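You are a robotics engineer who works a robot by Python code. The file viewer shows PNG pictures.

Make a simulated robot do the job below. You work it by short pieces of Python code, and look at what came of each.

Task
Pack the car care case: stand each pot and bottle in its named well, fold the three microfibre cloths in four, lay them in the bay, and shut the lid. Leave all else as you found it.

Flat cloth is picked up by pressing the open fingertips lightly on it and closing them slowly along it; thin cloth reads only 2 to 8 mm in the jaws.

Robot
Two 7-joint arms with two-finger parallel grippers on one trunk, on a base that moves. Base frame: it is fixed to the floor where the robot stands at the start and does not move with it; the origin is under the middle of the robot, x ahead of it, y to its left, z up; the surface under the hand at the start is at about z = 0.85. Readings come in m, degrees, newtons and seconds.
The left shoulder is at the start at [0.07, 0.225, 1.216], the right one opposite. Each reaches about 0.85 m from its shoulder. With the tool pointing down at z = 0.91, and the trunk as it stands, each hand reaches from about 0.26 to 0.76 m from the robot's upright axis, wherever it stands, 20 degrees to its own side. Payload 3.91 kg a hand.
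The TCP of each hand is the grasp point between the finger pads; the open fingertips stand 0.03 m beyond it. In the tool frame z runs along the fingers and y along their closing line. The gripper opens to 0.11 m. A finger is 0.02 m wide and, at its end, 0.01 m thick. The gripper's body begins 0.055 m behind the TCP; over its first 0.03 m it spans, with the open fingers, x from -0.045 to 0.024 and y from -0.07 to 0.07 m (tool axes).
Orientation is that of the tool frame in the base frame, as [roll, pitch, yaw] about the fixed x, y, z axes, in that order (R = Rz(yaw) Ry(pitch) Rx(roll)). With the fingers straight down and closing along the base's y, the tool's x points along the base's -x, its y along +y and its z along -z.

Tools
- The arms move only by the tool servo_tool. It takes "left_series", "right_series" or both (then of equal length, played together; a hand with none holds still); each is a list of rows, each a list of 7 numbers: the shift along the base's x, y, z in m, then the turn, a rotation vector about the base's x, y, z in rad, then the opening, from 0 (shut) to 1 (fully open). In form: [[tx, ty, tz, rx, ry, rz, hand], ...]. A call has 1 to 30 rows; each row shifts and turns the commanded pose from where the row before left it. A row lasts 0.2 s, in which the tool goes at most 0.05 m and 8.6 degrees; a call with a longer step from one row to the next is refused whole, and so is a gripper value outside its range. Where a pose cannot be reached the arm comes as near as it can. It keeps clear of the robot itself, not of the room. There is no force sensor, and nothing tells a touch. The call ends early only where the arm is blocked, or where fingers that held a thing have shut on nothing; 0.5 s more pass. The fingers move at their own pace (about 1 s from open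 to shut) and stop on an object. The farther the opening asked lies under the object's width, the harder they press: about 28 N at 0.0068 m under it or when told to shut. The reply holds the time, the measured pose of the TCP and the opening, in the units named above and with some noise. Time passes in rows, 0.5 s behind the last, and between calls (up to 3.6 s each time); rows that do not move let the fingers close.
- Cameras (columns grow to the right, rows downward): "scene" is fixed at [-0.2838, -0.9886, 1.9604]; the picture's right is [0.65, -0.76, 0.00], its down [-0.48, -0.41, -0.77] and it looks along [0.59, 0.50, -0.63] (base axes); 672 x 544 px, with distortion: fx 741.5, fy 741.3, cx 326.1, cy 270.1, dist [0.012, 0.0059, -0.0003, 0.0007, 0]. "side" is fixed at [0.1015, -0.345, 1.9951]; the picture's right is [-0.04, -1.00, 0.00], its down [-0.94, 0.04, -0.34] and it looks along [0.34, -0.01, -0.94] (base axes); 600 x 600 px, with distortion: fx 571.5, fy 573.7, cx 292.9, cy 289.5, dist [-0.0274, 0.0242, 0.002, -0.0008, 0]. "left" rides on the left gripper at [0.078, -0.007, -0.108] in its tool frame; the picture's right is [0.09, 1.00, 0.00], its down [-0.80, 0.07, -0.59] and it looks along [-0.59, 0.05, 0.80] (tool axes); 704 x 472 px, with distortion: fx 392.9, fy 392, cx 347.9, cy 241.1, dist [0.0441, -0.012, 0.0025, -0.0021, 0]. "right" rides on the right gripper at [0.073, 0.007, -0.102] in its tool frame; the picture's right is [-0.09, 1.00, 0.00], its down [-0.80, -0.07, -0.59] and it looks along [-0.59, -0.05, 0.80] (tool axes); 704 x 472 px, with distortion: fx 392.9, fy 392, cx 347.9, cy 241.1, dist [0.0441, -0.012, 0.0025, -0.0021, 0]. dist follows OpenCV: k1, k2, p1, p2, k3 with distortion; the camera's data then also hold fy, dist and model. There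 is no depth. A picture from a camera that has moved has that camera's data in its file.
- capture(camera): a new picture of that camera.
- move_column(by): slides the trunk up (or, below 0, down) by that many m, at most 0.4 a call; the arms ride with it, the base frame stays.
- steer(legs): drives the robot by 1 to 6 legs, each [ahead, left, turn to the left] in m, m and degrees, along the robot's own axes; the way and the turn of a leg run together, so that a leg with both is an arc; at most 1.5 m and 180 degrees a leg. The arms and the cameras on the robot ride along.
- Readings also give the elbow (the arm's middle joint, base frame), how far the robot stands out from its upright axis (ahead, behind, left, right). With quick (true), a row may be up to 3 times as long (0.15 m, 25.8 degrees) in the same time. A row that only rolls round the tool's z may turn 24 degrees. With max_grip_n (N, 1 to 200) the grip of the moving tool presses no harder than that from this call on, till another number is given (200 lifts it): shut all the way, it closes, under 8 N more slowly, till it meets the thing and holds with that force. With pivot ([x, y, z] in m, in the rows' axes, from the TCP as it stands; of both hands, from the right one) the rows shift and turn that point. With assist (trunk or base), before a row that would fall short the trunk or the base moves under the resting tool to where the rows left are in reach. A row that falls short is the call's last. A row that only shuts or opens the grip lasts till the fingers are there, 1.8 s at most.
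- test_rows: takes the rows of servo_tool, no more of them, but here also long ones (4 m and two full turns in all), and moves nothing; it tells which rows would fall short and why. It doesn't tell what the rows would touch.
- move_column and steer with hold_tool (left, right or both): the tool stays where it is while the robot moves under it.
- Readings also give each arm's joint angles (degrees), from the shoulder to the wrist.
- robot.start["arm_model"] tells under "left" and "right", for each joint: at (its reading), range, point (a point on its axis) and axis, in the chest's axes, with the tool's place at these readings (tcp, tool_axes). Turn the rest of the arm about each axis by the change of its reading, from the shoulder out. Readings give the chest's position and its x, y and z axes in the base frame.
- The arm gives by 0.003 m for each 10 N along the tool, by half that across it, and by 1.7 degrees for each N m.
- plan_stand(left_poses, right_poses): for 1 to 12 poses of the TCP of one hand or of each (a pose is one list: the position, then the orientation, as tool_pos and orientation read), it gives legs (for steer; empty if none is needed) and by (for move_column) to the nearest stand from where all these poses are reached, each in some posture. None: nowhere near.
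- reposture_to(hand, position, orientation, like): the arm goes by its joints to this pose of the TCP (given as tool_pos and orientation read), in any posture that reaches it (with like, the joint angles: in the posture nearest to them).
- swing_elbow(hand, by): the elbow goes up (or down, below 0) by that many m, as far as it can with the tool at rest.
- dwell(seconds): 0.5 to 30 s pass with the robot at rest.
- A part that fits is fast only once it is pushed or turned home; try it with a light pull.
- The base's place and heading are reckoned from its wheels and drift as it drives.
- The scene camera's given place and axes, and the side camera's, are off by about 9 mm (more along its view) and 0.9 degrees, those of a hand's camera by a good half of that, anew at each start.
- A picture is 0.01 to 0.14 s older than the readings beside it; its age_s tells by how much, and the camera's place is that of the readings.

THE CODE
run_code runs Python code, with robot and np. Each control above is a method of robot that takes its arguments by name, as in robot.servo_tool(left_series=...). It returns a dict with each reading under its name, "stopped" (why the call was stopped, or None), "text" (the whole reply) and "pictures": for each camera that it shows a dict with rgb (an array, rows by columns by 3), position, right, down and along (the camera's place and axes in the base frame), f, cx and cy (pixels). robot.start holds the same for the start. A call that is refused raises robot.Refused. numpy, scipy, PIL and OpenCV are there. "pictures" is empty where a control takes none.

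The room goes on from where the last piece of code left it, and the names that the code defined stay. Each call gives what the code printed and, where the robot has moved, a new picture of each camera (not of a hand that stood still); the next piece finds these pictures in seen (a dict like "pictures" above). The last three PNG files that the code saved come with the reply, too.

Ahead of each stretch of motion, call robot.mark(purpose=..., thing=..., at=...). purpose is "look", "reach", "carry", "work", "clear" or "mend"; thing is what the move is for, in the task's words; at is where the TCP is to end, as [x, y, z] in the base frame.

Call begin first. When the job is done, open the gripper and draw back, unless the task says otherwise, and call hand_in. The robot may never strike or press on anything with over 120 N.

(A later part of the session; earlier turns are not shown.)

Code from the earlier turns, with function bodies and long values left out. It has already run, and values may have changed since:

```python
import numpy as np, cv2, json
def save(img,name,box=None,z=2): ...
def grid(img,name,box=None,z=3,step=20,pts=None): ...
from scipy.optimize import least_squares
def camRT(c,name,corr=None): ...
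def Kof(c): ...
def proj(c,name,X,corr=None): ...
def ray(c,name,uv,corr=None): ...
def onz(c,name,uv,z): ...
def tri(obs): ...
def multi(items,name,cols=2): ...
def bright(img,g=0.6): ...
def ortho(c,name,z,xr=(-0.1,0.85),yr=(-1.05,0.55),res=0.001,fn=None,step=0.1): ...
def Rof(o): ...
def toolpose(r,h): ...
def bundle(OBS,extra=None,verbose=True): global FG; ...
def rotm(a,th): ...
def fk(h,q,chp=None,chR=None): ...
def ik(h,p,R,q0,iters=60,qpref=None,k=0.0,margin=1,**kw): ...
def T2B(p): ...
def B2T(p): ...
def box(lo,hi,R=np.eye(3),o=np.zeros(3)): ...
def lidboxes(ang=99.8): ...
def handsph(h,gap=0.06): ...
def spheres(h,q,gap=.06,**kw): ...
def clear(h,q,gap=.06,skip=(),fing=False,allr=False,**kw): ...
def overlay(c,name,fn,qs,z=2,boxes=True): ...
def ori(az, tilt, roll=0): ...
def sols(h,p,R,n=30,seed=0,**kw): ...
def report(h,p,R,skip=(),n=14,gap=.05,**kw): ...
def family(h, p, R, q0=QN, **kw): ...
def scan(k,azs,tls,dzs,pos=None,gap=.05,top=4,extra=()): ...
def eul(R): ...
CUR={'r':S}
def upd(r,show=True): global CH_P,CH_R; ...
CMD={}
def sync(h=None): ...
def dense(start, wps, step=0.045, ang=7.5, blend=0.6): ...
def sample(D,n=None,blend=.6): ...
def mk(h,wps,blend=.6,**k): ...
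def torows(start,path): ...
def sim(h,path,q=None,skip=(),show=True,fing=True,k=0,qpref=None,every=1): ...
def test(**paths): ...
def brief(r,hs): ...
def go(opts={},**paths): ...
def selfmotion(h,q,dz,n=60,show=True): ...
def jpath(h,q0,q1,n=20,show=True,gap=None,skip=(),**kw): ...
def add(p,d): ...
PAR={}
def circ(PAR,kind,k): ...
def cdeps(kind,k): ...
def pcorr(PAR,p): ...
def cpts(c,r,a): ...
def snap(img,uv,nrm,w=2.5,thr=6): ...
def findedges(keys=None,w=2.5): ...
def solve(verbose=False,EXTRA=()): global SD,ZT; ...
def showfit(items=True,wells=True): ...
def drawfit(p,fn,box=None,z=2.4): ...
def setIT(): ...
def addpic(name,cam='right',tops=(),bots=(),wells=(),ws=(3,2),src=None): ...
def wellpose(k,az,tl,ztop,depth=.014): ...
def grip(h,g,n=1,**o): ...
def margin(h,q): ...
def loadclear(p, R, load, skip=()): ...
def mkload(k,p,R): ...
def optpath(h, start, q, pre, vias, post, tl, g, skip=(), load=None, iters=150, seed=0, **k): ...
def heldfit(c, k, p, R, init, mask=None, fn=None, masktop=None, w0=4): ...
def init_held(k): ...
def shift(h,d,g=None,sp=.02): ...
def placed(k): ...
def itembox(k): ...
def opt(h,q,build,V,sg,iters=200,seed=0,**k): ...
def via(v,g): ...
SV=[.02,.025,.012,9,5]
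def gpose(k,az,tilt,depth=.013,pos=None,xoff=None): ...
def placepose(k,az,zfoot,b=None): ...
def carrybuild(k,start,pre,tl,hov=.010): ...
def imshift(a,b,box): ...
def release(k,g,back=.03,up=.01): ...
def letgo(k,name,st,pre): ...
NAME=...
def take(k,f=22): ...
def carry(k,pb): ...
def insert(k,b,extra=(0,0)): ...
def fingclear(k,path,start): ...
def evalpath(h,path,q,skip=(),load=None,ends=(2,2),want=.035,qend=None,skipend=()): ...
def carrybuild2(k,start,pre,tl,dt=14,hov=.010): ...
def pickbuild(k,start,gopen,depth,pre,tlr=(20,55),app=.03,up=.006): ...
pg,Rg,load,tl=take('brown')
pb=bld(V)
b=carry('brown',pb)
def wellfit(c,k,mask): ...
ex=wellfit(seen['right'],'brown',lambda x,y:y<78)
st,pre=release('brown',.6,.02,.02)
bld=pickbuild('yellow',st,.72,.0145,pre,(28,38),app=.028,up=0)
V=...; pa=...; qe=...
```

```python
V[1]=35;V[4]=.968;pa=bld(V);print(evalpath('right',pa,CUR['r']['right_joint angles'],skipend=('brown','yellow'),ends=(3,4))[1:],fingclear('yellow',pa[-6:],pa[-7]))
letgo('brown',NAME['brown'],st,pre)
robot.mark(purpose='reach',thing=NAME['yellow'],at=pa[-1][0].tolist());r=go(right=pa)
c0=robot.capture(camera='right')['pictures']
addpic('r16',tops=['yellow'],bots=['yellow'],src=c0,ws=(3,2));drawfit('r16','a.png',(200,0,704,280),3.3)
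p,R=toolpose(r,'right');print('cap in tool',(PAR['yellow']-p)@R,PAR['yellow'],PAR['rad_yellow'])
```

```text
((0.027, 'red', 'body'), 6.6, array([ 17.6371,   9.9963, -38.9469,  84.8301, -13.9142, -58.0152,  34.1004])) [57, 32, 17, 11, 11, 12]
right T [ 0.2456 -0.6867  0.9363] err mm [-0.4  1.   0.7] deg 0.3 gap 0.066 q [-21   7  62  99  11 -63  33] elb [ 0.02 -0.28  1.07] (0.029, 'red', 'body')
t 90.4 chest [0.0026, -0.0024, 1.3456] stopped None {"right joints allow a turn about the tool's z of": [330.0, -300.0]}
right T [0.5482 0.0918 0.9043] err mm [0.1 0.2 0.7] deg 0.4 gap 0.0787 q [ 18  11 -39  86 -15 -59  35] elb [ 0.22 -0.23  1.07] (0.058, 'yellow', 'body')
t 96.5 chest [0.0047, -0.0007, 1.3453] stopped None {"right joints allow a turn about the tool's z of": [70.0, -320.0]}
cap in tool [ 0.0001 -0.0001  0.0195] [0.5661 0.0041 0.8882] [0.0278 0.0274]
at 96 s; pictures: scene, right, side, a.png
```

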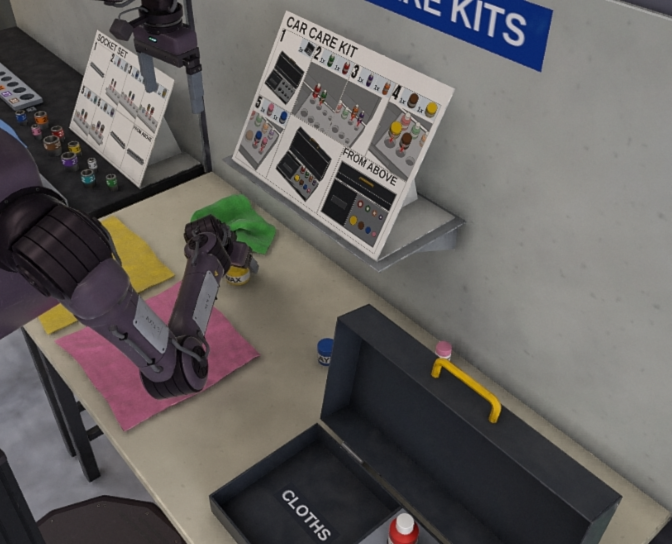

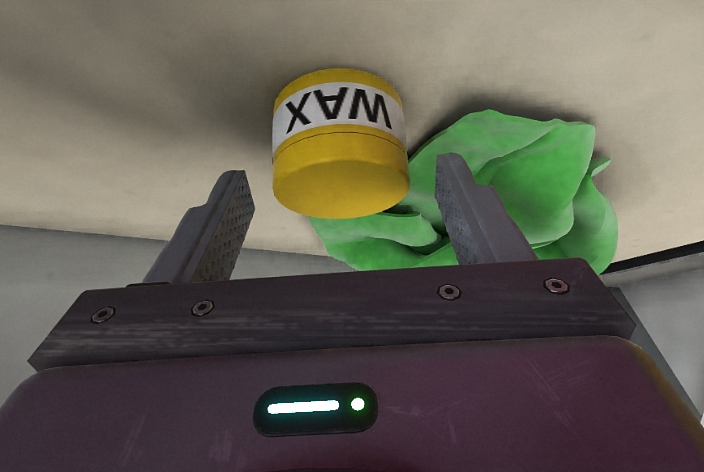

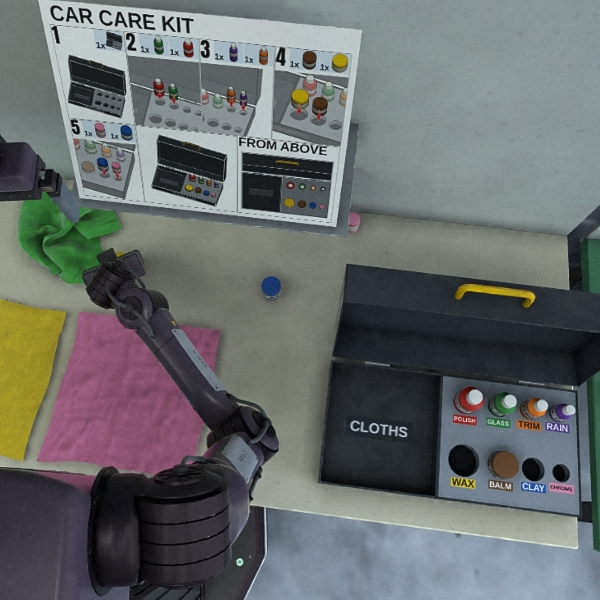

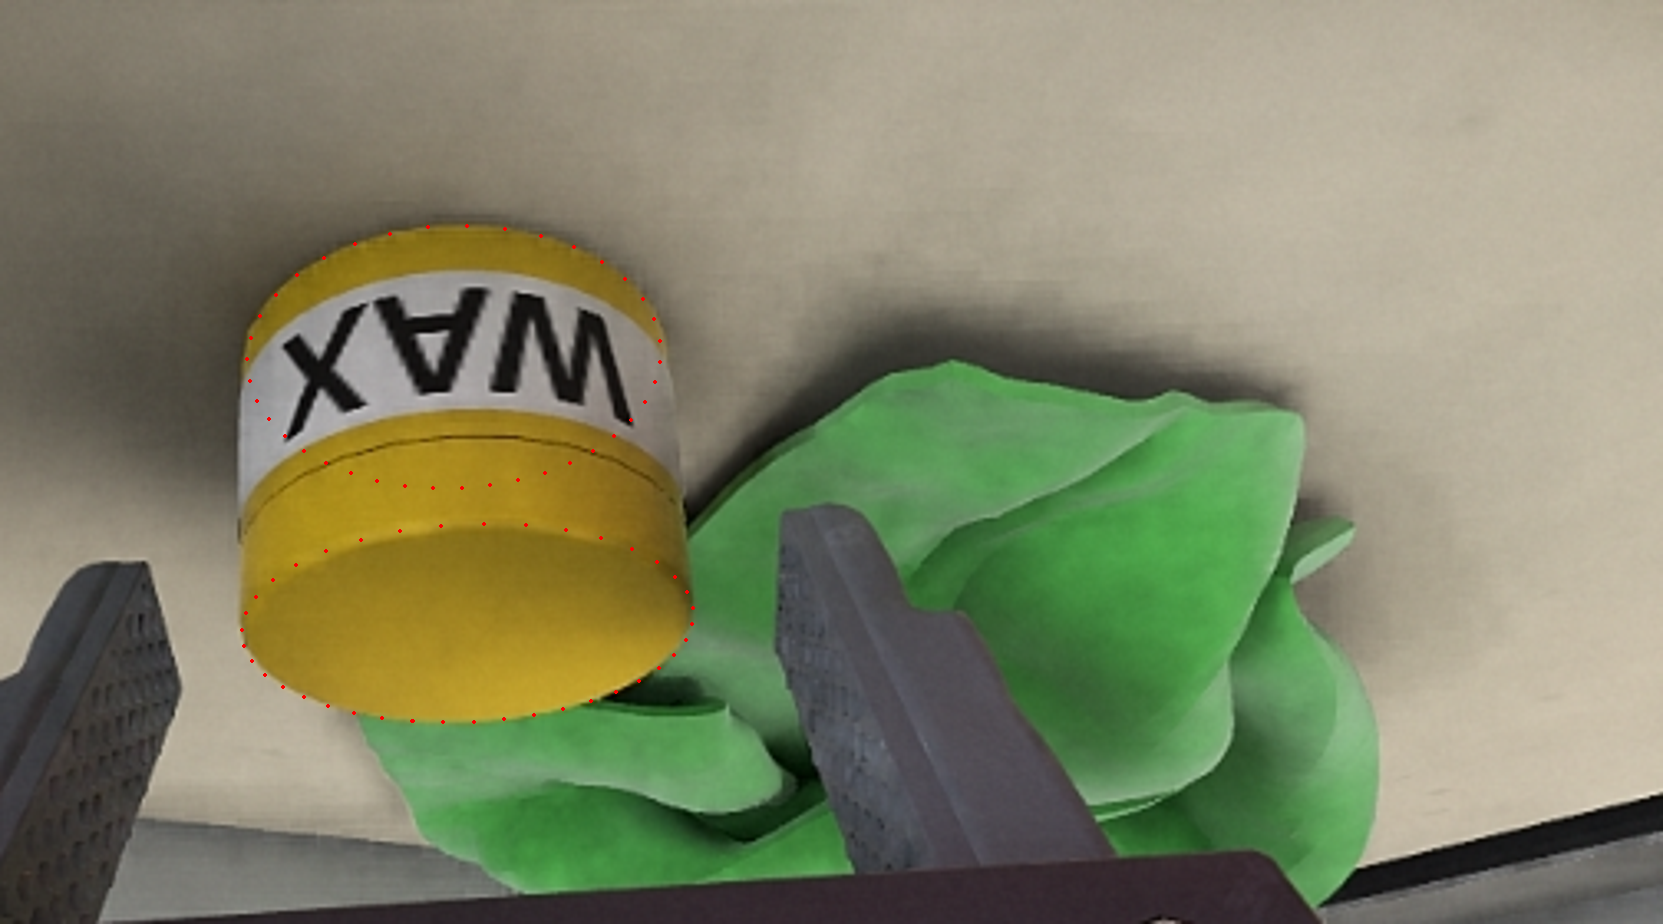

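```python
pg,Rg,load,tl=take('yellow',24)
bld=carrybuild2('yellow',CMD['right'],[(pg+T2B([-.01,-.008,.025]),Rg,0,.025)],tl,dt=5)
pb,qe,V=opt('right',CUR['r']['right_joint angles'],bld,[-92,.42,-.15,.965,-15,32,.29,-.45,.98,-85,32],[4]+[.012,.02,.008,7,2]*2,iters=250,skip=('yellow',),load=load,ends=(3,3))
sim('right',pb,skip=('yellow',),every=2);test(right=pb);print([loadclear(p,R,load,('yellow',))[0] for p,R,g in pb])
q,_=ik('right',pb[-1][0]-[0,0,.029],pb[-1][1],qe);print(clear('right',q,.07,('yellow',),True,True)[:4])
```

```text
right T [0.548  0.092  0.9046] err mm [0.  0.4 1. ] deg 0.3 gap 0.0549 q [ 17  10 -39  86 -15 -59  35] elb [ 0.21 -0.23  1.07] (0.057, 'yellow', 'body')
t 98.5 chest [0.0048, -0.0006, 1.3453] stopped None {"right joints allow a turn about the tool's z of": [70.0, -320.0]}
V [-99.125, 0.452, -0.16, 0.972, -13.514, 29.957, 0.313, -0.458, 0.978, -72.878, 28.957] cost 11.8 (0.035, 'lidL', 'load') joint margin 8.6 q end [-30.   9.  51. 110.  22. -81.  45.]
0 [0.547 0.09  0.907] [ 17  11 -39  86 -15 -59  35] elb [ 0.22 -0.23  1.07] (0.029, 'table', 'finger') 
2 [0.528 0.055 0.933] [ 12  14 -36  97 -15 -65  38] elb [ 0.19 -0.26  1.06] (0.055, 'table', 'finger') 
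4 [ 0.5   -0.024  0.948] [  3  23 -32 111  -8 -73  45] elb [ 0.16 -0.31  1.07] (0.069, 'table', 'finger') 
6 [ 0.472 -0.105  0.962] [ -7  29 -25 121  -1 -79  50] elb [ 0.12 -0.35  1.08] (0.083, 'table', 'finger') 
8 [ 0.441 -0.184  0.972] [-19  34 -15 129   5 -83  55] elb [ 0.07 -0.38  1.1 ] (0.093, 'table', 'finger') 
10 [ 0.406 -0.259  0.974] [-32  35  -4 134  11 -83  58] elb [ 0.02 -0.4   1.13] (0.079, 'lidL', 'body') 
12 [ 0.371 -0.334  0.975] [-43  27   9 135  16 -82  56] elb [-0.03 -0.37  1.14] (0.036, 'lidL', 'finger') 
14 [ 0.336 -0.409  0.977] [-44  14  23 134  18 -82  50] elb [-0.06 -0.32  1.12] (0.039, 'lidL', 'body') 
16 [ 0.302 -0.487  0.977] [-38   6  36 129  19 -83  44] elb [-0.06 -0.28  1.1 ] (0.088, 'lidL', 'body') 
18 [ 0.269 -0.571  0.976] [-33   6  47 119  21 -83  44] elb [-0.03 -0.28  1.09] (0.052, 'tray', 'finger') 
20 [ 0.25  -0.62   0.965] [-30   9  51 111  22 -81  45] elb [-0.01 -0.29  1.08] (0.041, 'brown', 'finger') 
21 [ 0.25  -0.621  0.963] [-30   9  51 110  22 -81  45] elb [-0.01 -0.29  1.08] (0.039, 'brown', 'finger') 
test: every row is in reach
[0.003, 0.017, 0.029, 0.036, 0.043, 0.05, 0.056, 0.062, 0.066, 0.067, 0.068, 0.043, 0.023, 0.025, 0.035, 0.063, 0.068, 0.034, 0.026, 0.023, 0.016, 0.013]
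[(0.01, 'tray', 'finger'), (0.03, 'red', 'body'), (0.033, 'brown', 'finger'), (0.038, 'bayF', 'finger')]
at 98 s; pictures: scene, right, side
```

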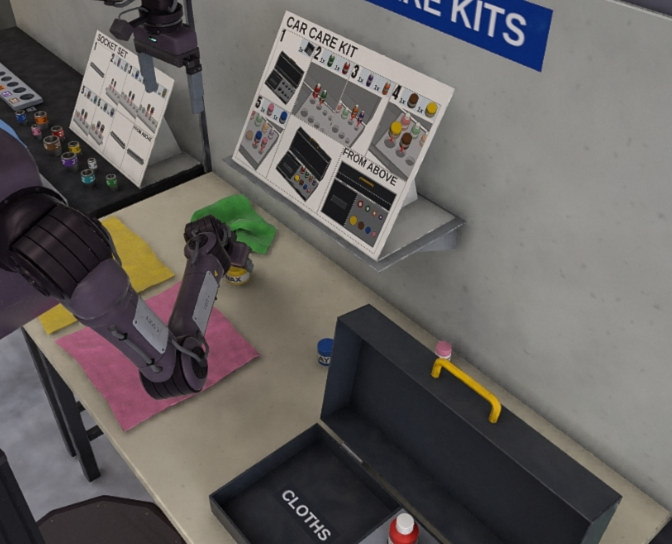

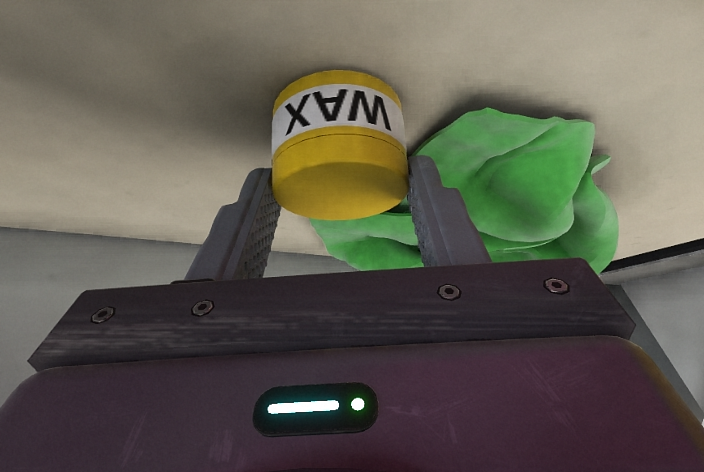

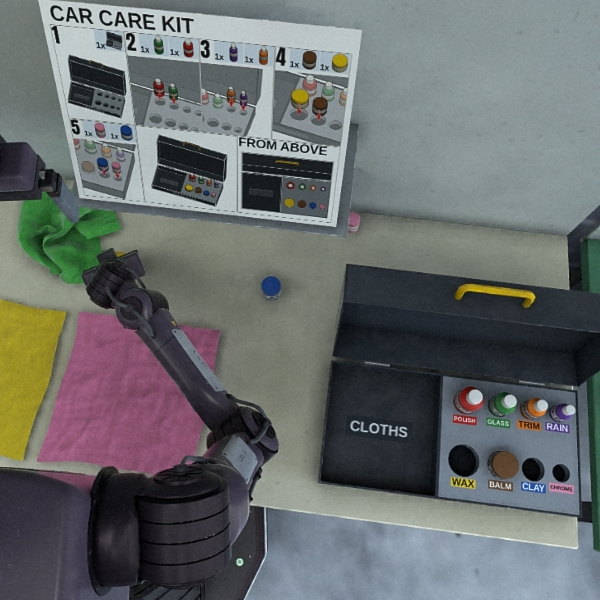

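```python
V[0]=-94;pb=bld(V)
b=carry('yellow',pb)
c=robot.capture(camera='right')['pictures']['right']
ex=wellfit(c,'yellow',lambda x,y:y<85)
```

```text
right T [ 0.2487 -0.6203  0.963 ] err mm [0.1 0.2 0.4] deg 0.4 gap 0.0552 q [-27   5  55 112  18 -78  39] elb [-0.01 -0.27  1.08] (0.057, 'red', 'body')
t 103.4 chest [0.0027, -0.0024, 1.3458] stopped None {"right joints allow a turn about the tool's z of": [320.0, -330.0]}
held shift mm [-0.09  1.05  0.47  0.18  0.88] tilt from upright 1.72 n [40, 41]
foot [ 0.1414 -0.6636  0.9087] well [ 0.14   -0.6637  0.0288]
well offset mm [-0.325   0.0831] 32
at 103 s; pictures: scene, right, side, a.png
```

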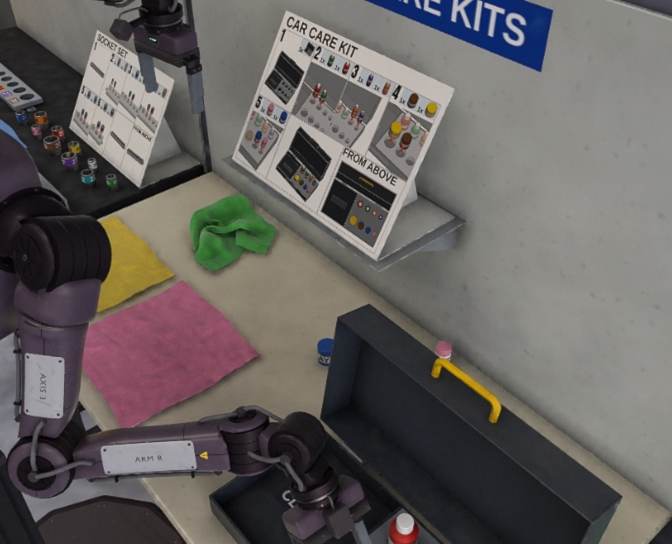

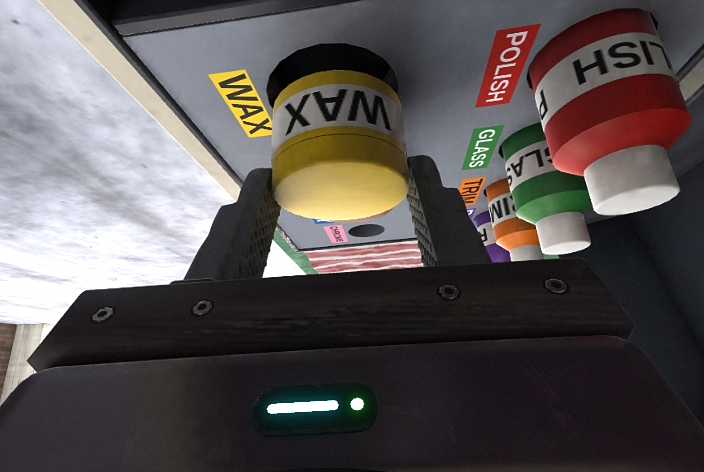

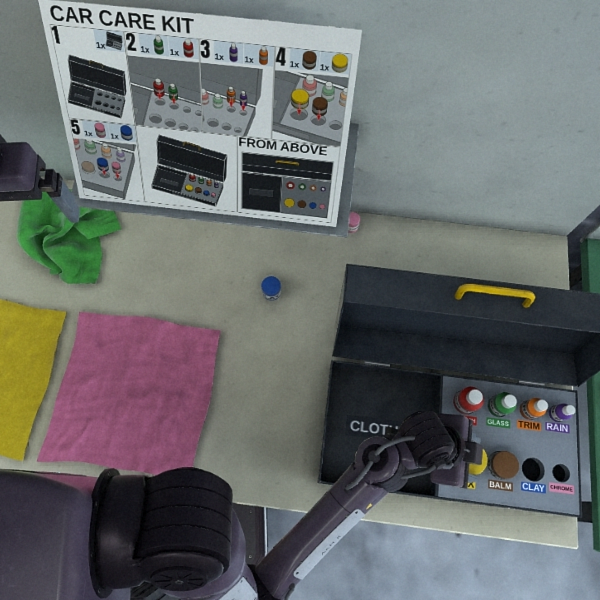

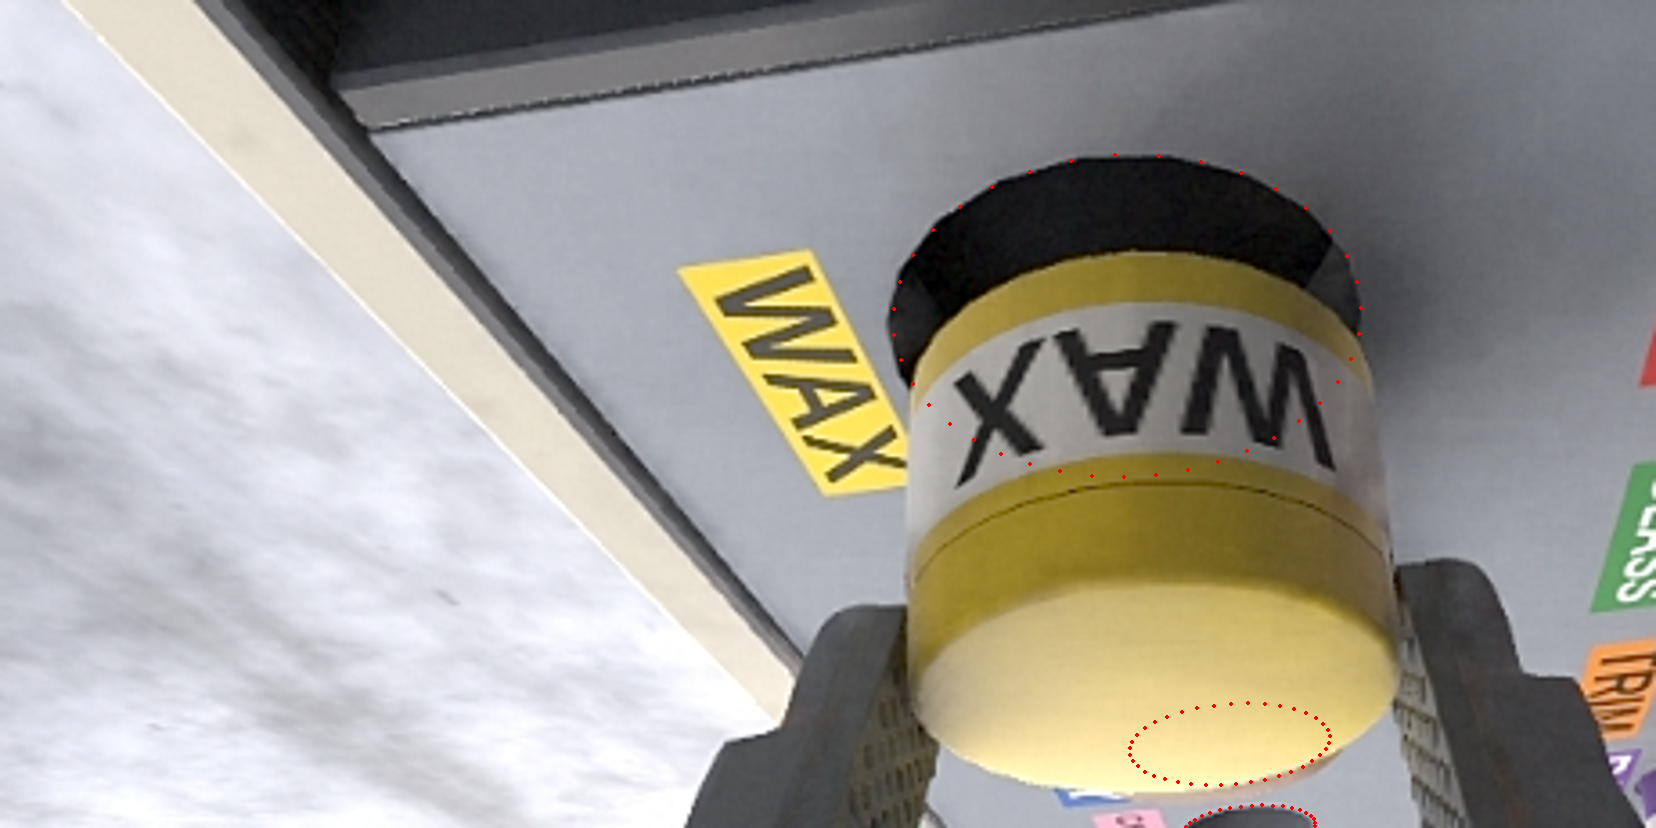

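```python
ok=insert('yellow',b,ex*.4)
if ok:
    placed('yellow');st,pre=release('yellow',.66,.02,.02)
    bld=pickbuild('blue',st,.6,.015,pre,(28,36),app=.028,up=0)
    pa,qe,V=opt('right',CUR['r']['right_joint angles'],bld,[-25,32,.30,-.43,.97,-75,33,.42,-.24,.96,-45,32],[5,3]+SV*2,iters=250,skipend=('blue','yellow'),ends=(3,4))
    sim('right',pa,skip=('blue',),every=2);print(fingclear('blue',pa[-6:],pa[-7]),clear('right',qe,.08,('blue',),True,True)[:6])
```

```text
dx [-0.0015 -0.0001]
right T [ 0.2475 -0.6209  0.9467] err mm [ 0.3 -0.2  0.3] deg 0.4 gap 0.0552 q [-27   4  54 110  18 -75  39] elb [-0.01 -0.27  1.08] (0.047, 'red', 'body')
t 104.6 chest [0.0027, -0.0027, 1.3458] stopped None {"right joints allow a turn about the tool's z of": [320.0, -330.0]}
right T [ 0.247  -0.6206  0.9333] err mm [-0.1  0.1  1.5] deg 0.4 gap 0.0552 q [-27   4  54 108  18 -73  39] elb [-0.01 -0.27  1.07] (0.038, 'red', 'body')
t 105.5 chest [0.0027, -0.0026, 1.3458] stopped None {"right joints allow a turn about the tool's z of": [320.0, -320.0]}
V [-23.499, 30.161, 0.306, -0.429, 0.974, -73.993, 10.731, 0.404, -0.258, 0.966, -38.71, 20.507] cost 9.1 (0.034, 'lidL', 'finger') joint margin 9.5 q end [ -5.  24. -11. 103.   2. -73.  49.]
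0 [ 0.247 -0.619  0.936] [-27   5  53 108  19 -74  40] elb [-0.01 -0.27  1.08] (0.01, 'yellow', 'finger') 
2 [ 0.256 -0.585  0.967] [-31   4  50 117  20 -80  40] elb [-0.03 -0.27  1.08] (0.025, 'yellow', 'finger') 
4 [ 0.283 -0.502  0.972] [-36   2  39 127  20 -84  42] elb [-0.05 -0.26  1.09] (0.074, 'bayF', 'finger') 
6 [ 0.314 -0.419  0.973] [-41   8  26 133  19 -87  47] elb [-0.06 -0.29  1.11] (0.059, 'lidL', 'body') 
8 [ 0.354 -0.346  0.97 ] [-40  19  13 135  16 -87  54] elb [-0.04 -0.34  1.12] (0.034, 'lidL', 'finger') 
10 [ 0.397 -0.276  0.966] [-31  27   0 132  11 -88  57] elb [ 0.01 -0.37  1.11] (0.059, 'lidL', 'finger') 
12 [ 0.47  -0.238  0.947] [-17  26  -7 120   6 -83  53] elb [ 0.07 -0.35  1.08] (0.067, 'lidL', 'body') 
14 [ 0.531 -0.224  0.919] [ -6  24 -10 107   2 -75  49] elb [ 0.11 -0.33  1.07] (0.04, 'table', 'finger') 
16 [ 0.54  -0.226  0.905] [ -5  24 -11 103   2 -73  49] elb [ 0.12 -0.33  1.07] (0.027, 'table', 'finger') 
[72, 41, 20, 12, 12, 13] [(0.027, 'table', 'finger'), (0.07, 'shelf', 'j6'), (0.078, 'lidL', 'body'), (0.078, 'lidtop', 'body'), (0.091, 'sheet', 'j6'), (0.101, 'lidback', 'finger')]
at 106 s; pictures: scene, right, side
```

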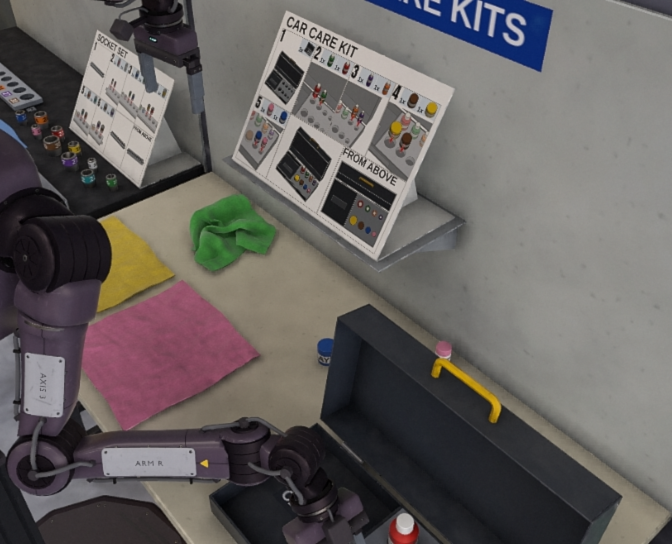

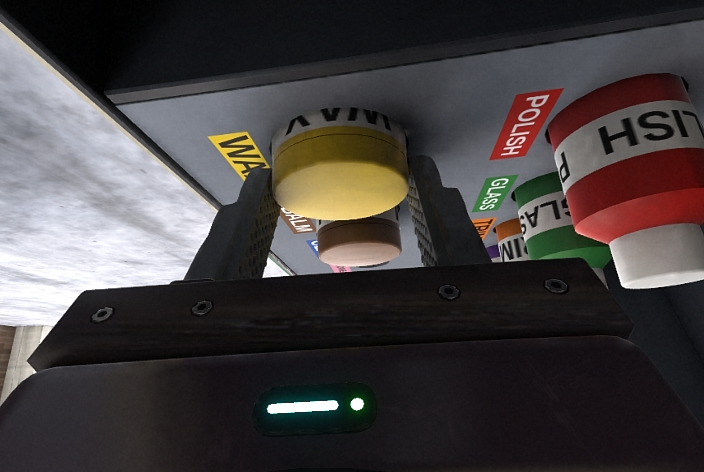

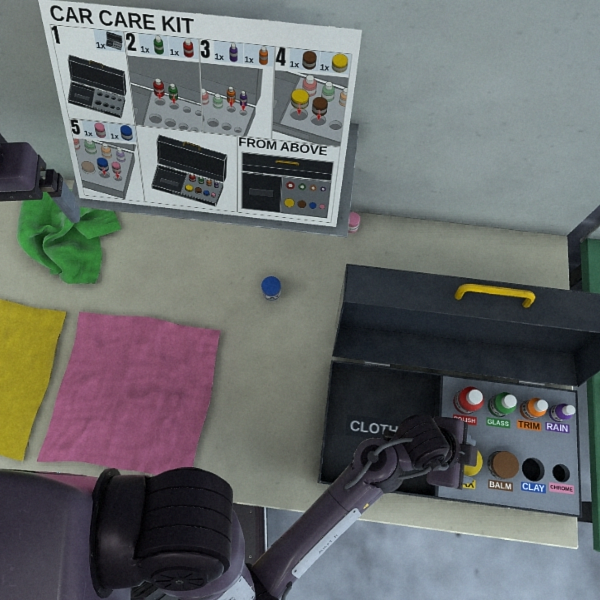

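```python
letgo('yellow',NAME['yellow'],st,pre);test(right=pa)
robot.mark(purpose='reach',thing=NAME['blue'],at=pa[-1][0].tolist());r=go(right=pa)
c0=robot.capture(camera='right')['pictures']
addpic('r17',tops=['blue'],bots=['blue'],src=c0,ws=(3,2));drawfit('r17','a.png',(150,0,550,280),3.3)
p,R=toolpose(r,'right');ct=(PAR['blue']-p)@R;print('cap in tool',ct,PAR['blue'],PAR['rad_blue'])
if abs(ct[1])<.002 and abs(ct[0])<.004:
    pg,Rg,load,tl=take('blue',22)
    bld=carrybuild2('blue',CMD['right'],[(pg+T2B([-.012,0,.025]),Rg,0,.025)],tl,dt=3)
    pb,qe,V=opt('right',CUR['r']['right_joint angles'],bld,[-90,.39,-.26,.975,-42,30,.28,-.47,.99,-80,30,.24,-.69,1.0,-90,30],[4]+[.012,.02,.008,7,2]*3,iters=300,skip=('blue',),load=load,ends=(3,3))
    sim('right',pb,skip=('blue',),every=2);print([loadclear(p,R,load,('blue',))[0] for p,R,g in pb])
    q,_=ik('right',pb[-1][0]-[0,0,.029],pb[-1][1],qe);print(clear('right',q,.058,('blue',),True,True)[:4])
```

```text
right T [ 0.2473 -0.6206  0.9323] err mm [0.2 0.1 0.5] deg 0.4 gap 0.0732 q [-27   4  54 108  18 -73  40] elb [-0.01 -0.27  1.07] (0.037, 'red', 'body')
t 106.4 chest [0.0027, -0.0025, 1.3458] stopped None {"right joints allow a turn about the tool's z of": [320.0, -320.0]}
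test: every row is in reach
right T [ 0.5404 -0.2256  0.906 ] err mm [0.5 0.4 0.6] deg 0.3 gap 0.067 q [ -6  23 -10 104   3 -73  48] elb [ 0.12 -0.33  1.07] (0.064, 'blue', 'body')
t 110.1 chest [0.004, -0.0019, 1.3458] stopped None {"right joints allow a turn about the tool's z of": [130.0, -350.0]}
cap in tool [ 0.0004 -0.0007  0.0186] [ 0.5029 -0.3171  0.8897] [0.0199 0.0195]
right T [ 0.5401 -0.2254  0.9058] err mm [0.2 0.6 0.4] deg 0.3 gap 0.0387 q [ -6  24 -10 104   3 -73  48] elb [ 0.12 -0.33  1.07] (0.064, 'blue', 'body')
t 111.5 chest [0.0041, -0.0018, 1.3458] stopped None {"right joints allow a turn about the tool's z of": [130.0, -350.0]}
V [-84.182, 0.397, -0.293, 0.985, -47.139, 24.463, 0.292, -0.468, 0.976, -84.789, 35.598, 0.253, -0.686, 1.026, -97.735, 31.485] cost 10.8 (0.035, 'lidL', 'body') joint margin 9.4 q end [ -2.  18.  79.  85.   6. -74.   9.]
0 [ 0.538 -0.226  0.909] [ -6  24 -10 104   3 -73  48] elb [ 0.12 -0.33  1.07] (0.03, 'table', 'finger') 
2 [ 0.504 -0.239  0.94 ] [-12  25  -7 114   5 -80  49] elb [ 0.09 -0.34  1.08] (0.061, 'table', 'finger') 
4 [ 0.432 -0.276  0.97 ] [-25  29  -2 128  13 -88  56] elb [ 0.04 -0.37  1.1 ] (0.053, 'lidL', 'body') 
6 [ 0.376 -0.329  0.983] [-38  29   7 134  19 -90  60] elb [-0.01 -0.38  1.13] (0.036, 'lidL', 'finger') 
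8 [ 0.335 -0.397  0.979] [-44  23  17 134  24 -89  59] elb [-0.05 -0.36  1.14] (0.036, 'lidL', 'body') 
10 [ 0.297 -0.466  0.978] [-44  14  28 130  27 -88  54] elb [-0.06 -0.32  1.12] (0.081, 'lidL', 'body') 
12 [ 0.278 -0.548  0.994] [-32   7  45 123  25 -89  39] elb [-0.03 -0.28  1.09] (0.061, 'red', 'finger') 
14 [ 0.263 -0.632  1.014] [-21  11  59 112  22 -91  30] elb [ 0.03 -0.3   1.07] (0.06, 'red', 'finger') 
16 [ 0.251 -0.711  1.006] [-10  16  70  97  16 -84  19] elb [ 0.08 -0.32  1.07] (0.053, 'brown', 'finger') 
18 [ 0.247 -0.75   0.967] [ -2  18  79  86   7 -74   9] elb [ 0.12 -0.32  1.07] (0.036, 'brown', 'finger') 
19 [ 0.247 -0.751  0.964] [ -2  18  79  85   6 -74   9] elb [ 0.12 -0.32  1.07] (0.035, 'brown', 'finger') 
[0.003, 0.017, 0.034, 0.049, 0.064, 0.046, 0.031, 0.03, 0.033, 0.056, 0.073, 0.061, 0.039, 0.031, 0.041, 0.04, 0.027, 0.01, 0.016, 0.013]
[(0.01, 'tray', 'finger'), (0.022, 'brown', 'finger'), (0.034, 'green', 'body'), (0.042, 'yellow', 'cam')]
at 112 s; pictures: scene, right, side, a.png
```

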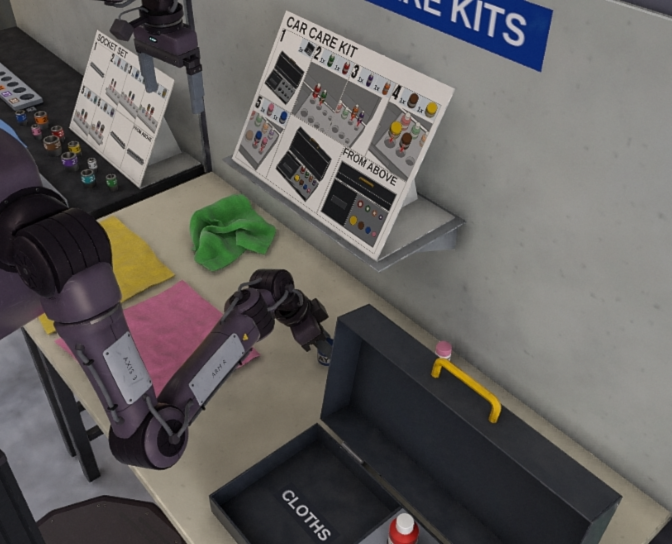

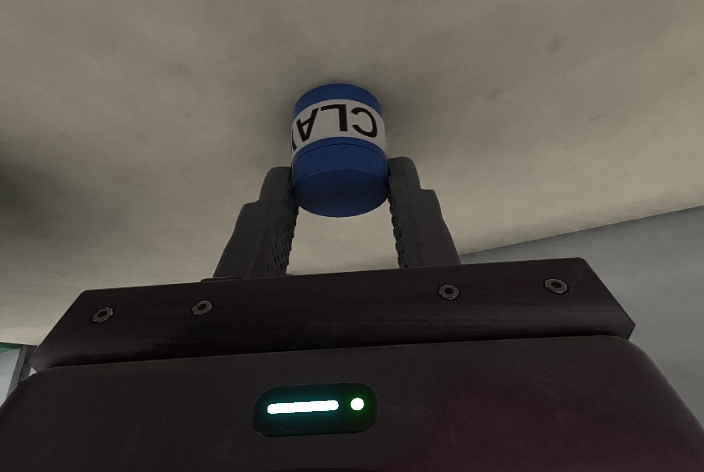

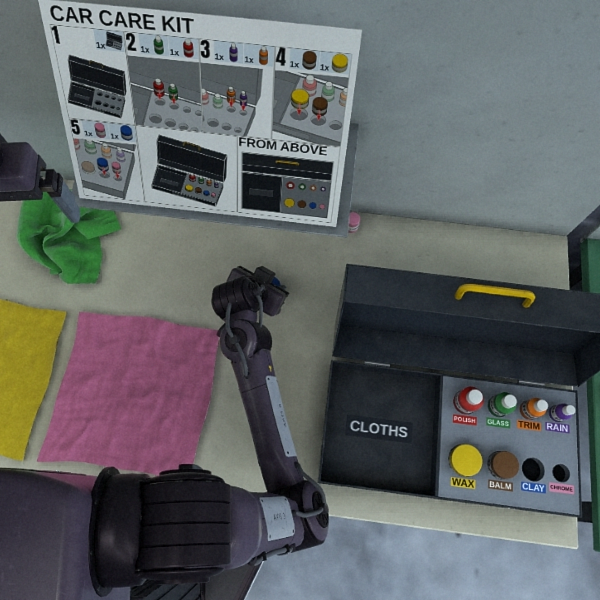

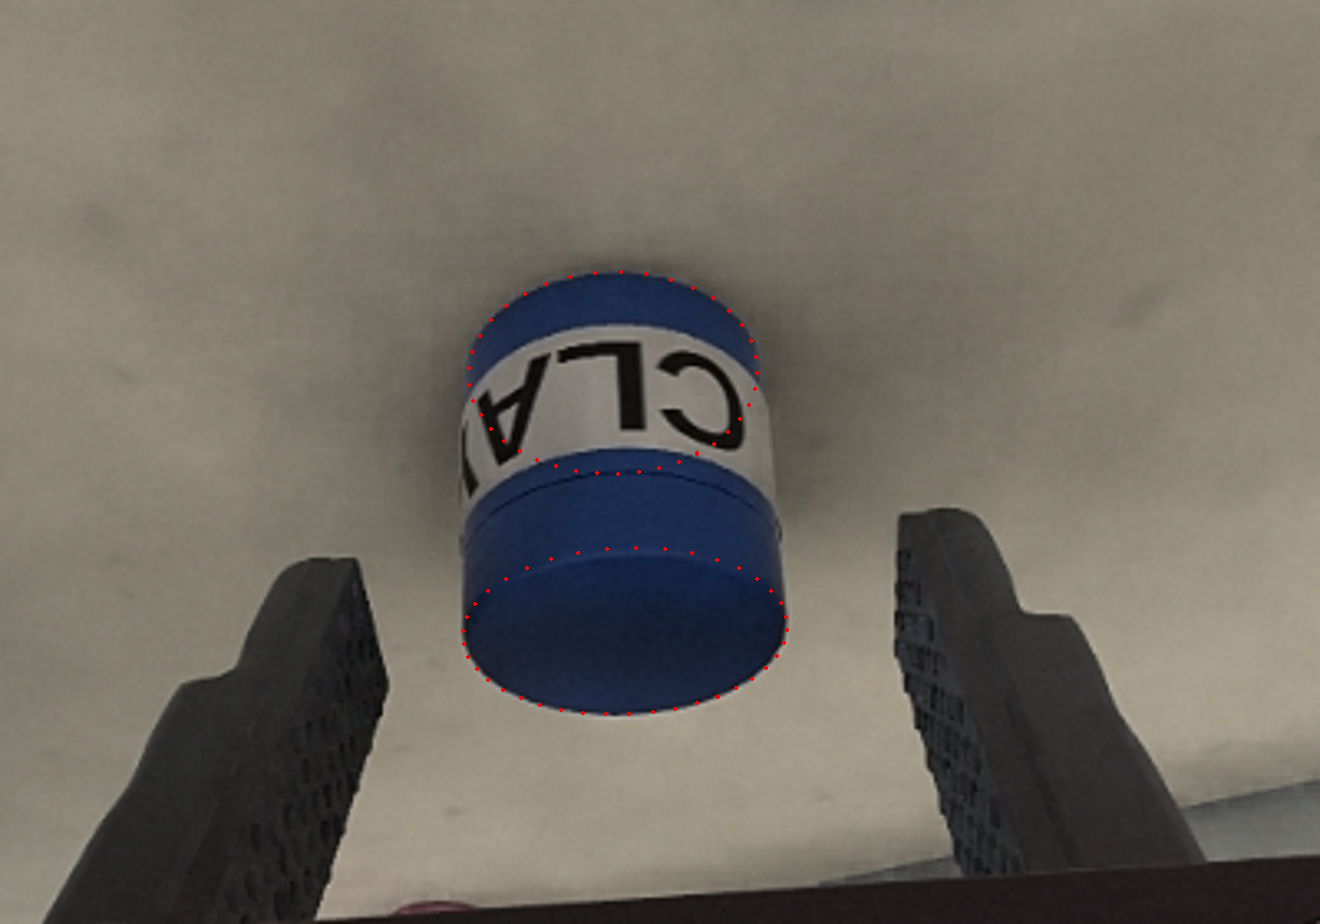

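```python
pb=bld([-86,0.397,-0.293,0.985,-47,28,0.292,-0.468,0.992,-84,30,0.248,-0.742,1.008,-88,30])
print(evalpath('right',pb,CUR['r']['right_joint angles'],skip=('blue',),load=load,ends=(3,3))[1:],[loadclear(p,R,load,('blue',))[0] for p,R,g in pb])
b=carry('blue',pb)
c=robot.capture(camera='right')['pictures']['right']
ex=wellfit(c,'blue',lambda x,y:y<95)
```

```text
((0.036, 'brown', 'load'), 8.4, array([ -2.1318,  18.4546,  77.8264,  85.0936,  10.9784, -73.8015,   7.2353])) [0.003, 0.017, 0.034, 0.05, 0.064, 0.047, 0.031, 0.037, 0.042, 0.065, 0.087, 0.064, 0.037, 0.027, 0.028, 0.026, 0.024, 0.017, 0.016, 0.013]
right T [ 0.2469 -0.7513  0.9633] err mm [-0.1 -0.1 -0.5] deg 0.2 gap 0.0387 q [ -3  18  78  86   8 -74  10] elb [ 0.11 -0.32  1.07] (0.057, 'green', 'body')
t 116.0 chest [0.0029, -0.0034, 1.3455] stopped None {"right joints allow a turn about the tool's z of": [340.0, -300.0]}
held shift mm [-1.    0.8  -0.55  1.08  0.32] tilt from upright 0.71 n [37, 38]
foot [ 0.1189 -0.79    0.9072] well [ 0.118  -0.7908  0.0211]
well offset mm [-0.4327  0.0542] 16
at 116 s; pictures: scene, right, side, a.png
```

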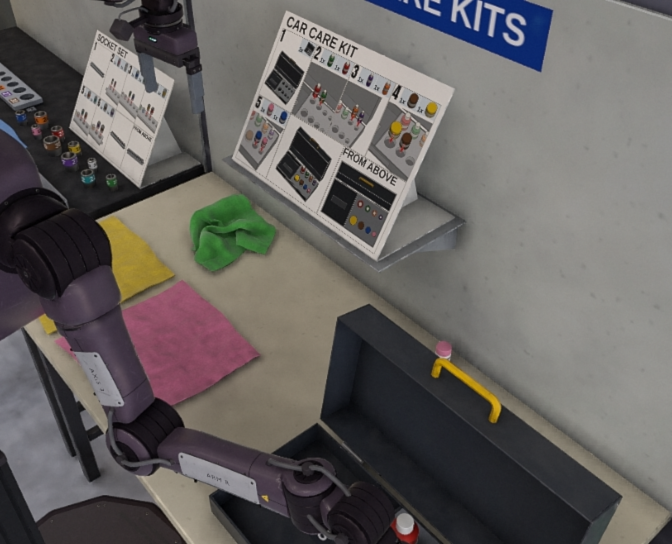

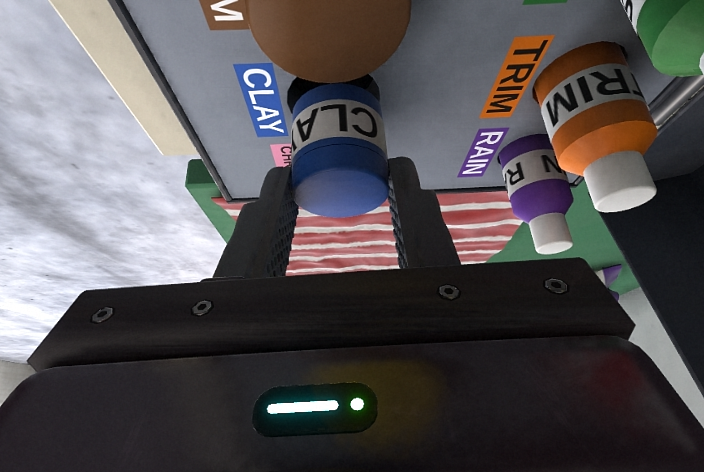

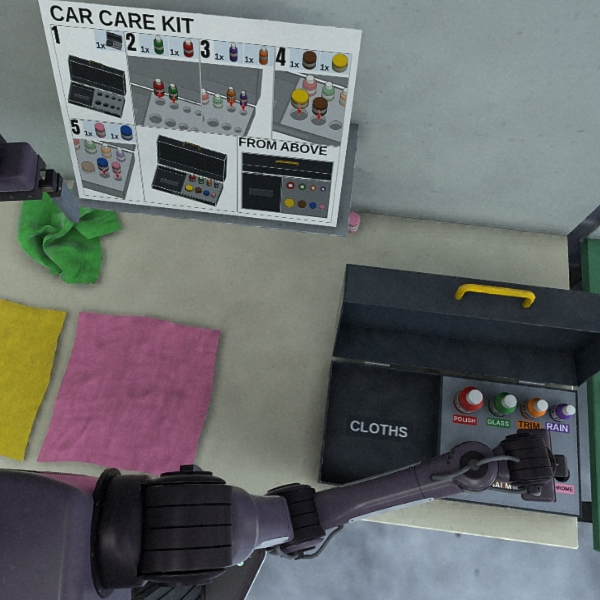

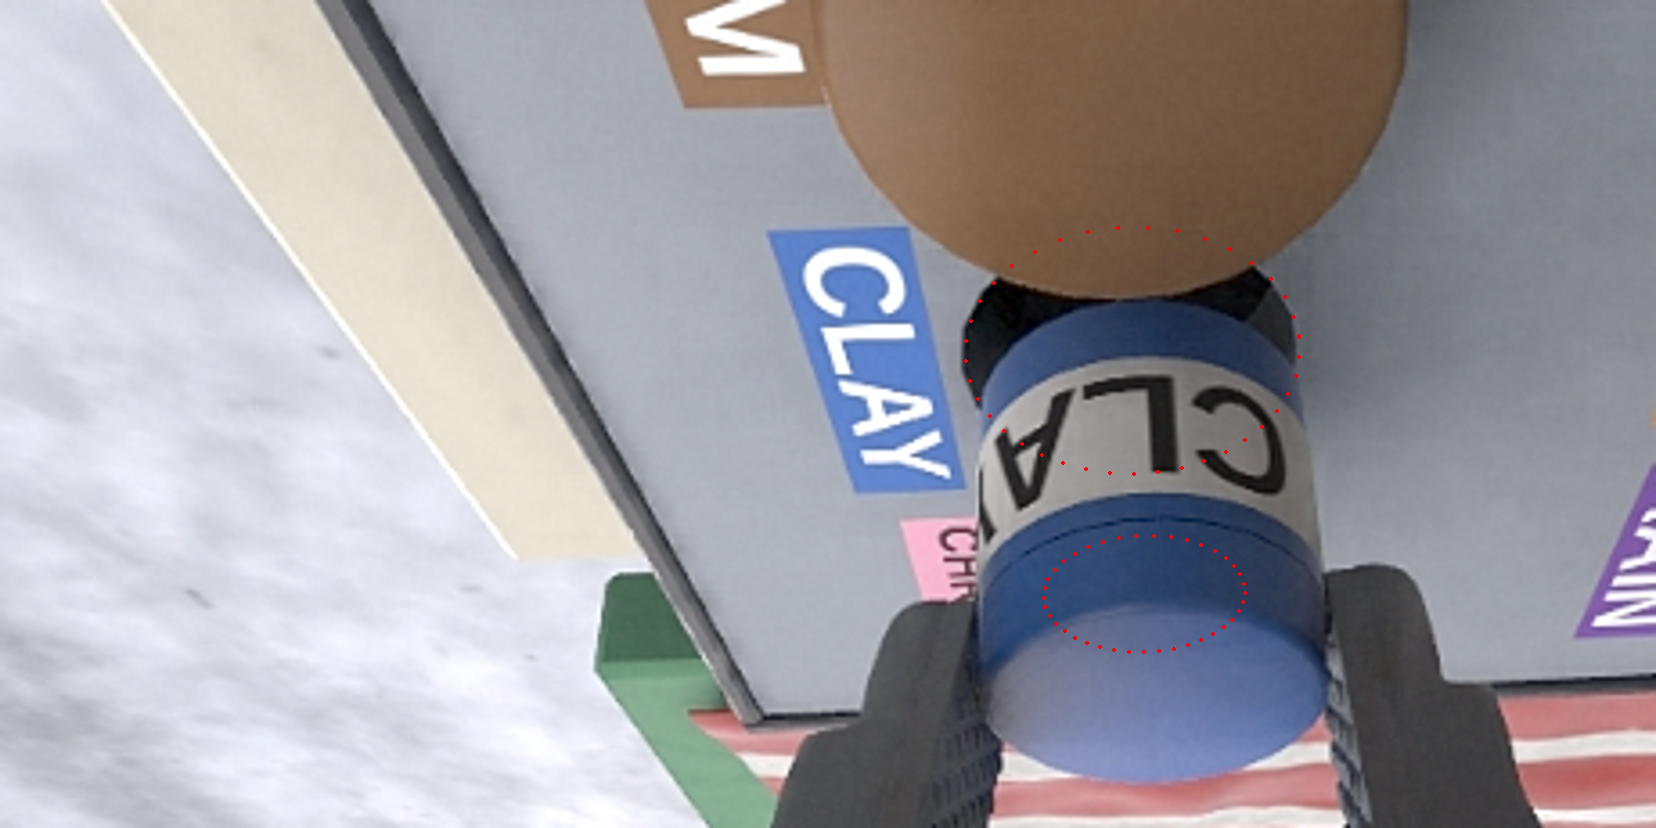

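```python
ok=insert('blue',b,ex+[0,.0003])
if ok:
    placed('blue');st,pre=release('blue',.52,.012,.028)
    bld=pickbuild('pink',st,.45,.0155,pre,(40,52),app=.022,up=0)
    pa,qe,V=opt('right',CUR['r']['right_joint angles'],bld,[-45,47,.28,-.52,1.0,-85,32,.39,-.28,.975,-50,32,.53,-.25,.945,-40,42,.64,-.31,.925,-45,47],[5,3]+SV*4,iters=500,skipend=('blue','pink'),ends=(3,4))
    sim('right',pa,skip=('pink',),every=1);print(fingclear('pink',pa[-6:],pa[-7]),clear('right',qe,.05,('pink',),True,True)[:6])
```

```text
dx [-0.0013 -0.0005]
right T [ 0.2458 -0.7516  0.9489] err mm [ 0.1  0.2 -0.2] deg 0.2 gap 0.0387 q [ -3  18  78  84   8 -72  10] elb [ 0.11 -0.32  1.07] (0.046, 'green', 'body')
t 117.0 chest [0.003, -0.0034, 1.3455] stopped None {"right joints allow a turn about the tool's z of": [340.0, -300.0]}
right T [ 0.2461 -0.7516  0.9349] err mm [0.4 0.2 0.9] deg 0.2 gap 0.0387 q [ -3  17  78  83   8 -70  10] elb [ 0.11 -0.32  1.06] (0.036, 'green', 'body')
t 118.2 chest [0.003, -0.0031, 1.3455] stopped None {"right joints allow a turn about the tool's z of": [340.0, -300.0]}
V [-37.803, 49.447, 0.257, -0.601, 1.004, -91.077, 39.462, 0.39, -0.263, 0.952, -29.663, 27.343, 0.497, -0.236, 0.977, -24.458, 28.957, 0.642, -0.268, 0.912, -35.232, 42.758] cost 14.2 (0.032, 'table', 'cam') joint margin 9.1 q end [ 21.  26. -16.  62.  19. -49.  44.]
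0 [ 0.246 -0.751  0.939] [ -3  18  78  82   8 -70  10] elb [ 0.11 -0.32  1.07] (0.01, 'blue', 'finger') 
1 [ 0.246 -0.745  0.957] [ -3  17  77  86   9 -73  11] elb [ 0.11 -0.32  1.06] (0.016, 'blue', 'finger') 
2 [ 0.247 -0.721  0.976] [ -6  13  74  94  12 -76  12] elb [ 0.1  -0.3   1.06] (0.027, 'brown', 'finger') 
3 [ 0.251 -0.68   0.987] [-13   8  67 104  18 -77  17] elb [ 0.06 -0.28  1.06] (0.036, 'brown', 'finger') 
4 [ 0.254 -0.636  0.996] [-23   6  57 113  27 -79  23] elb [ 0.01 -0.28  1.07] (0.047, 'red', 'finger') 
5 [ 0.262 -0.594  1.001] [-33   8  46 120  34 -80  29] elb [-0.03 -0.29  1.09] (0.043, 'red', 'finger') 
6 [ 0.276 -0.553  0.997] [-38   8  40 125  35 -79  31] elb [-0.05 -0.29  1.1 ] (0.051, 'red', 'finger') 
7 [ 0.292 -0.512  0.991] [-41   7  34 129  34 -78  30] elb [-0.06 -0.29  1.11] (0.084, 'yellow', 'finger') 
8 [ 0.308 -0.472  0.984] [-44   9  28 132  33 -77  31] elb [-0.07 -0.3   1.12] (0.081, 'lidL', 'body') 
9 [ 0.324 -0.431  0.978] [-46  13  21 134  33 -77  32] elb [-0.07 -0.32  1.13] (0.056, 'lidL', 'body') 
10 [ 0.34  -0.391  0.972] [-46  18  14 135  33 -76  34] elb [-0.07 -0.34  1.13] (0.044, 'lidL', 'finger') 
11 [ 0.355 -0.35   0.966] [-45  23   8 135  33 -77  35] elb [-0.05 -0.36  1.13] (0.035, 'lidL', 'finger') 
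12 [ 0.371 -0.31   0.96 ] [-41  26   1 134  31 -77  35] elb [-0.03 -0.37  1.13] (0.045, 'bayL', 'finger') 
13 [ 0.392 -0.274  0.956] [-35  27  -4 132  28 -78  34] elb [-0.01 -0.37  1.11] (0.06, 'lidL', 'finger') 
14 [ 0.426 -0.254  0.961] [-27  25  -6 129  25 -81  33] elb [ 0.02 -0.35  1.09] (0.061, 'lidL', 'body') 
15 [ 0.468 -0.244  0.969] [-18  24  -7 123  22 -83  31] elb [ 0.06 -0.34  1.08] (0.06, 'lidL', 'body') 
16 [ 0.51  -0.241  0.968] [-10  24  -9 116  21 -82  32] elb [ 0.1  -0.33  1.07] (0.064, 'lidL', 'body') 
17 [ 0.55  -0.248  0.953] [ -3  25 -13 107  22 -78  35] elb [ 0.13 -0.33  1.07] (0.051, 'shelf', 'j6') 
18 [ 0.591 -0.256  0.935] [  4  26 -18  97  24 -72  39] elb [ 0.16 -0.33  1.08] (0.036, 'shelf', 'j6') 
19 [ 0.628 -0.269  0.919] [ 10  26 -21  86  26 -67  41] elb [ 0.19 -0.32  1.08] (0.038, 'shelf', 'j6') 
20 [ 0.656 -0.297  0.914] [ 14  26 -21  79  25 -62  42] elb [ 0.21 -0.32  1.08] (0.038, 'table', 'finger') 
21 [ 0.677 -0.335  0.916] [ 16  26 -18  73  23 -57  43] elb [ 0.22 -0.32  1.09] (0.04, 'table', 'finger') 
22 [ 0.694 -0.363  0.913] [ 19  27 -16  67  21 -52  43] elb [ 0.23 -0.32  1.1 ] (0.028, 'wall', 'finger') 
23 [ 0.703 -0.373  0.906] [ 21  26 -16  63  19 -49  44] elb [ 0.24 -0.32  1.1 ] (0.019, 'wall', 'finger') 
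24 [ 0.705 -0.374  0.904] [ 21  26 -16  62  19 -49  44] elb [ 0.24 -0.32  1.1 ] (0.017, 'wall', 'finger') 
[99, 60, 24, 10, 9, 10] [(0.017, 'wall', 'finger'), (0.029, 'table', 'finger'), (0.033, 'lidL', 'j5'), (0.033, 'lidtop', 'j5'), (0.042, 'brR', 'j6'), (0.063, 'shelf', 'j5')]
at 118 s; pictures: scene, right, side
```

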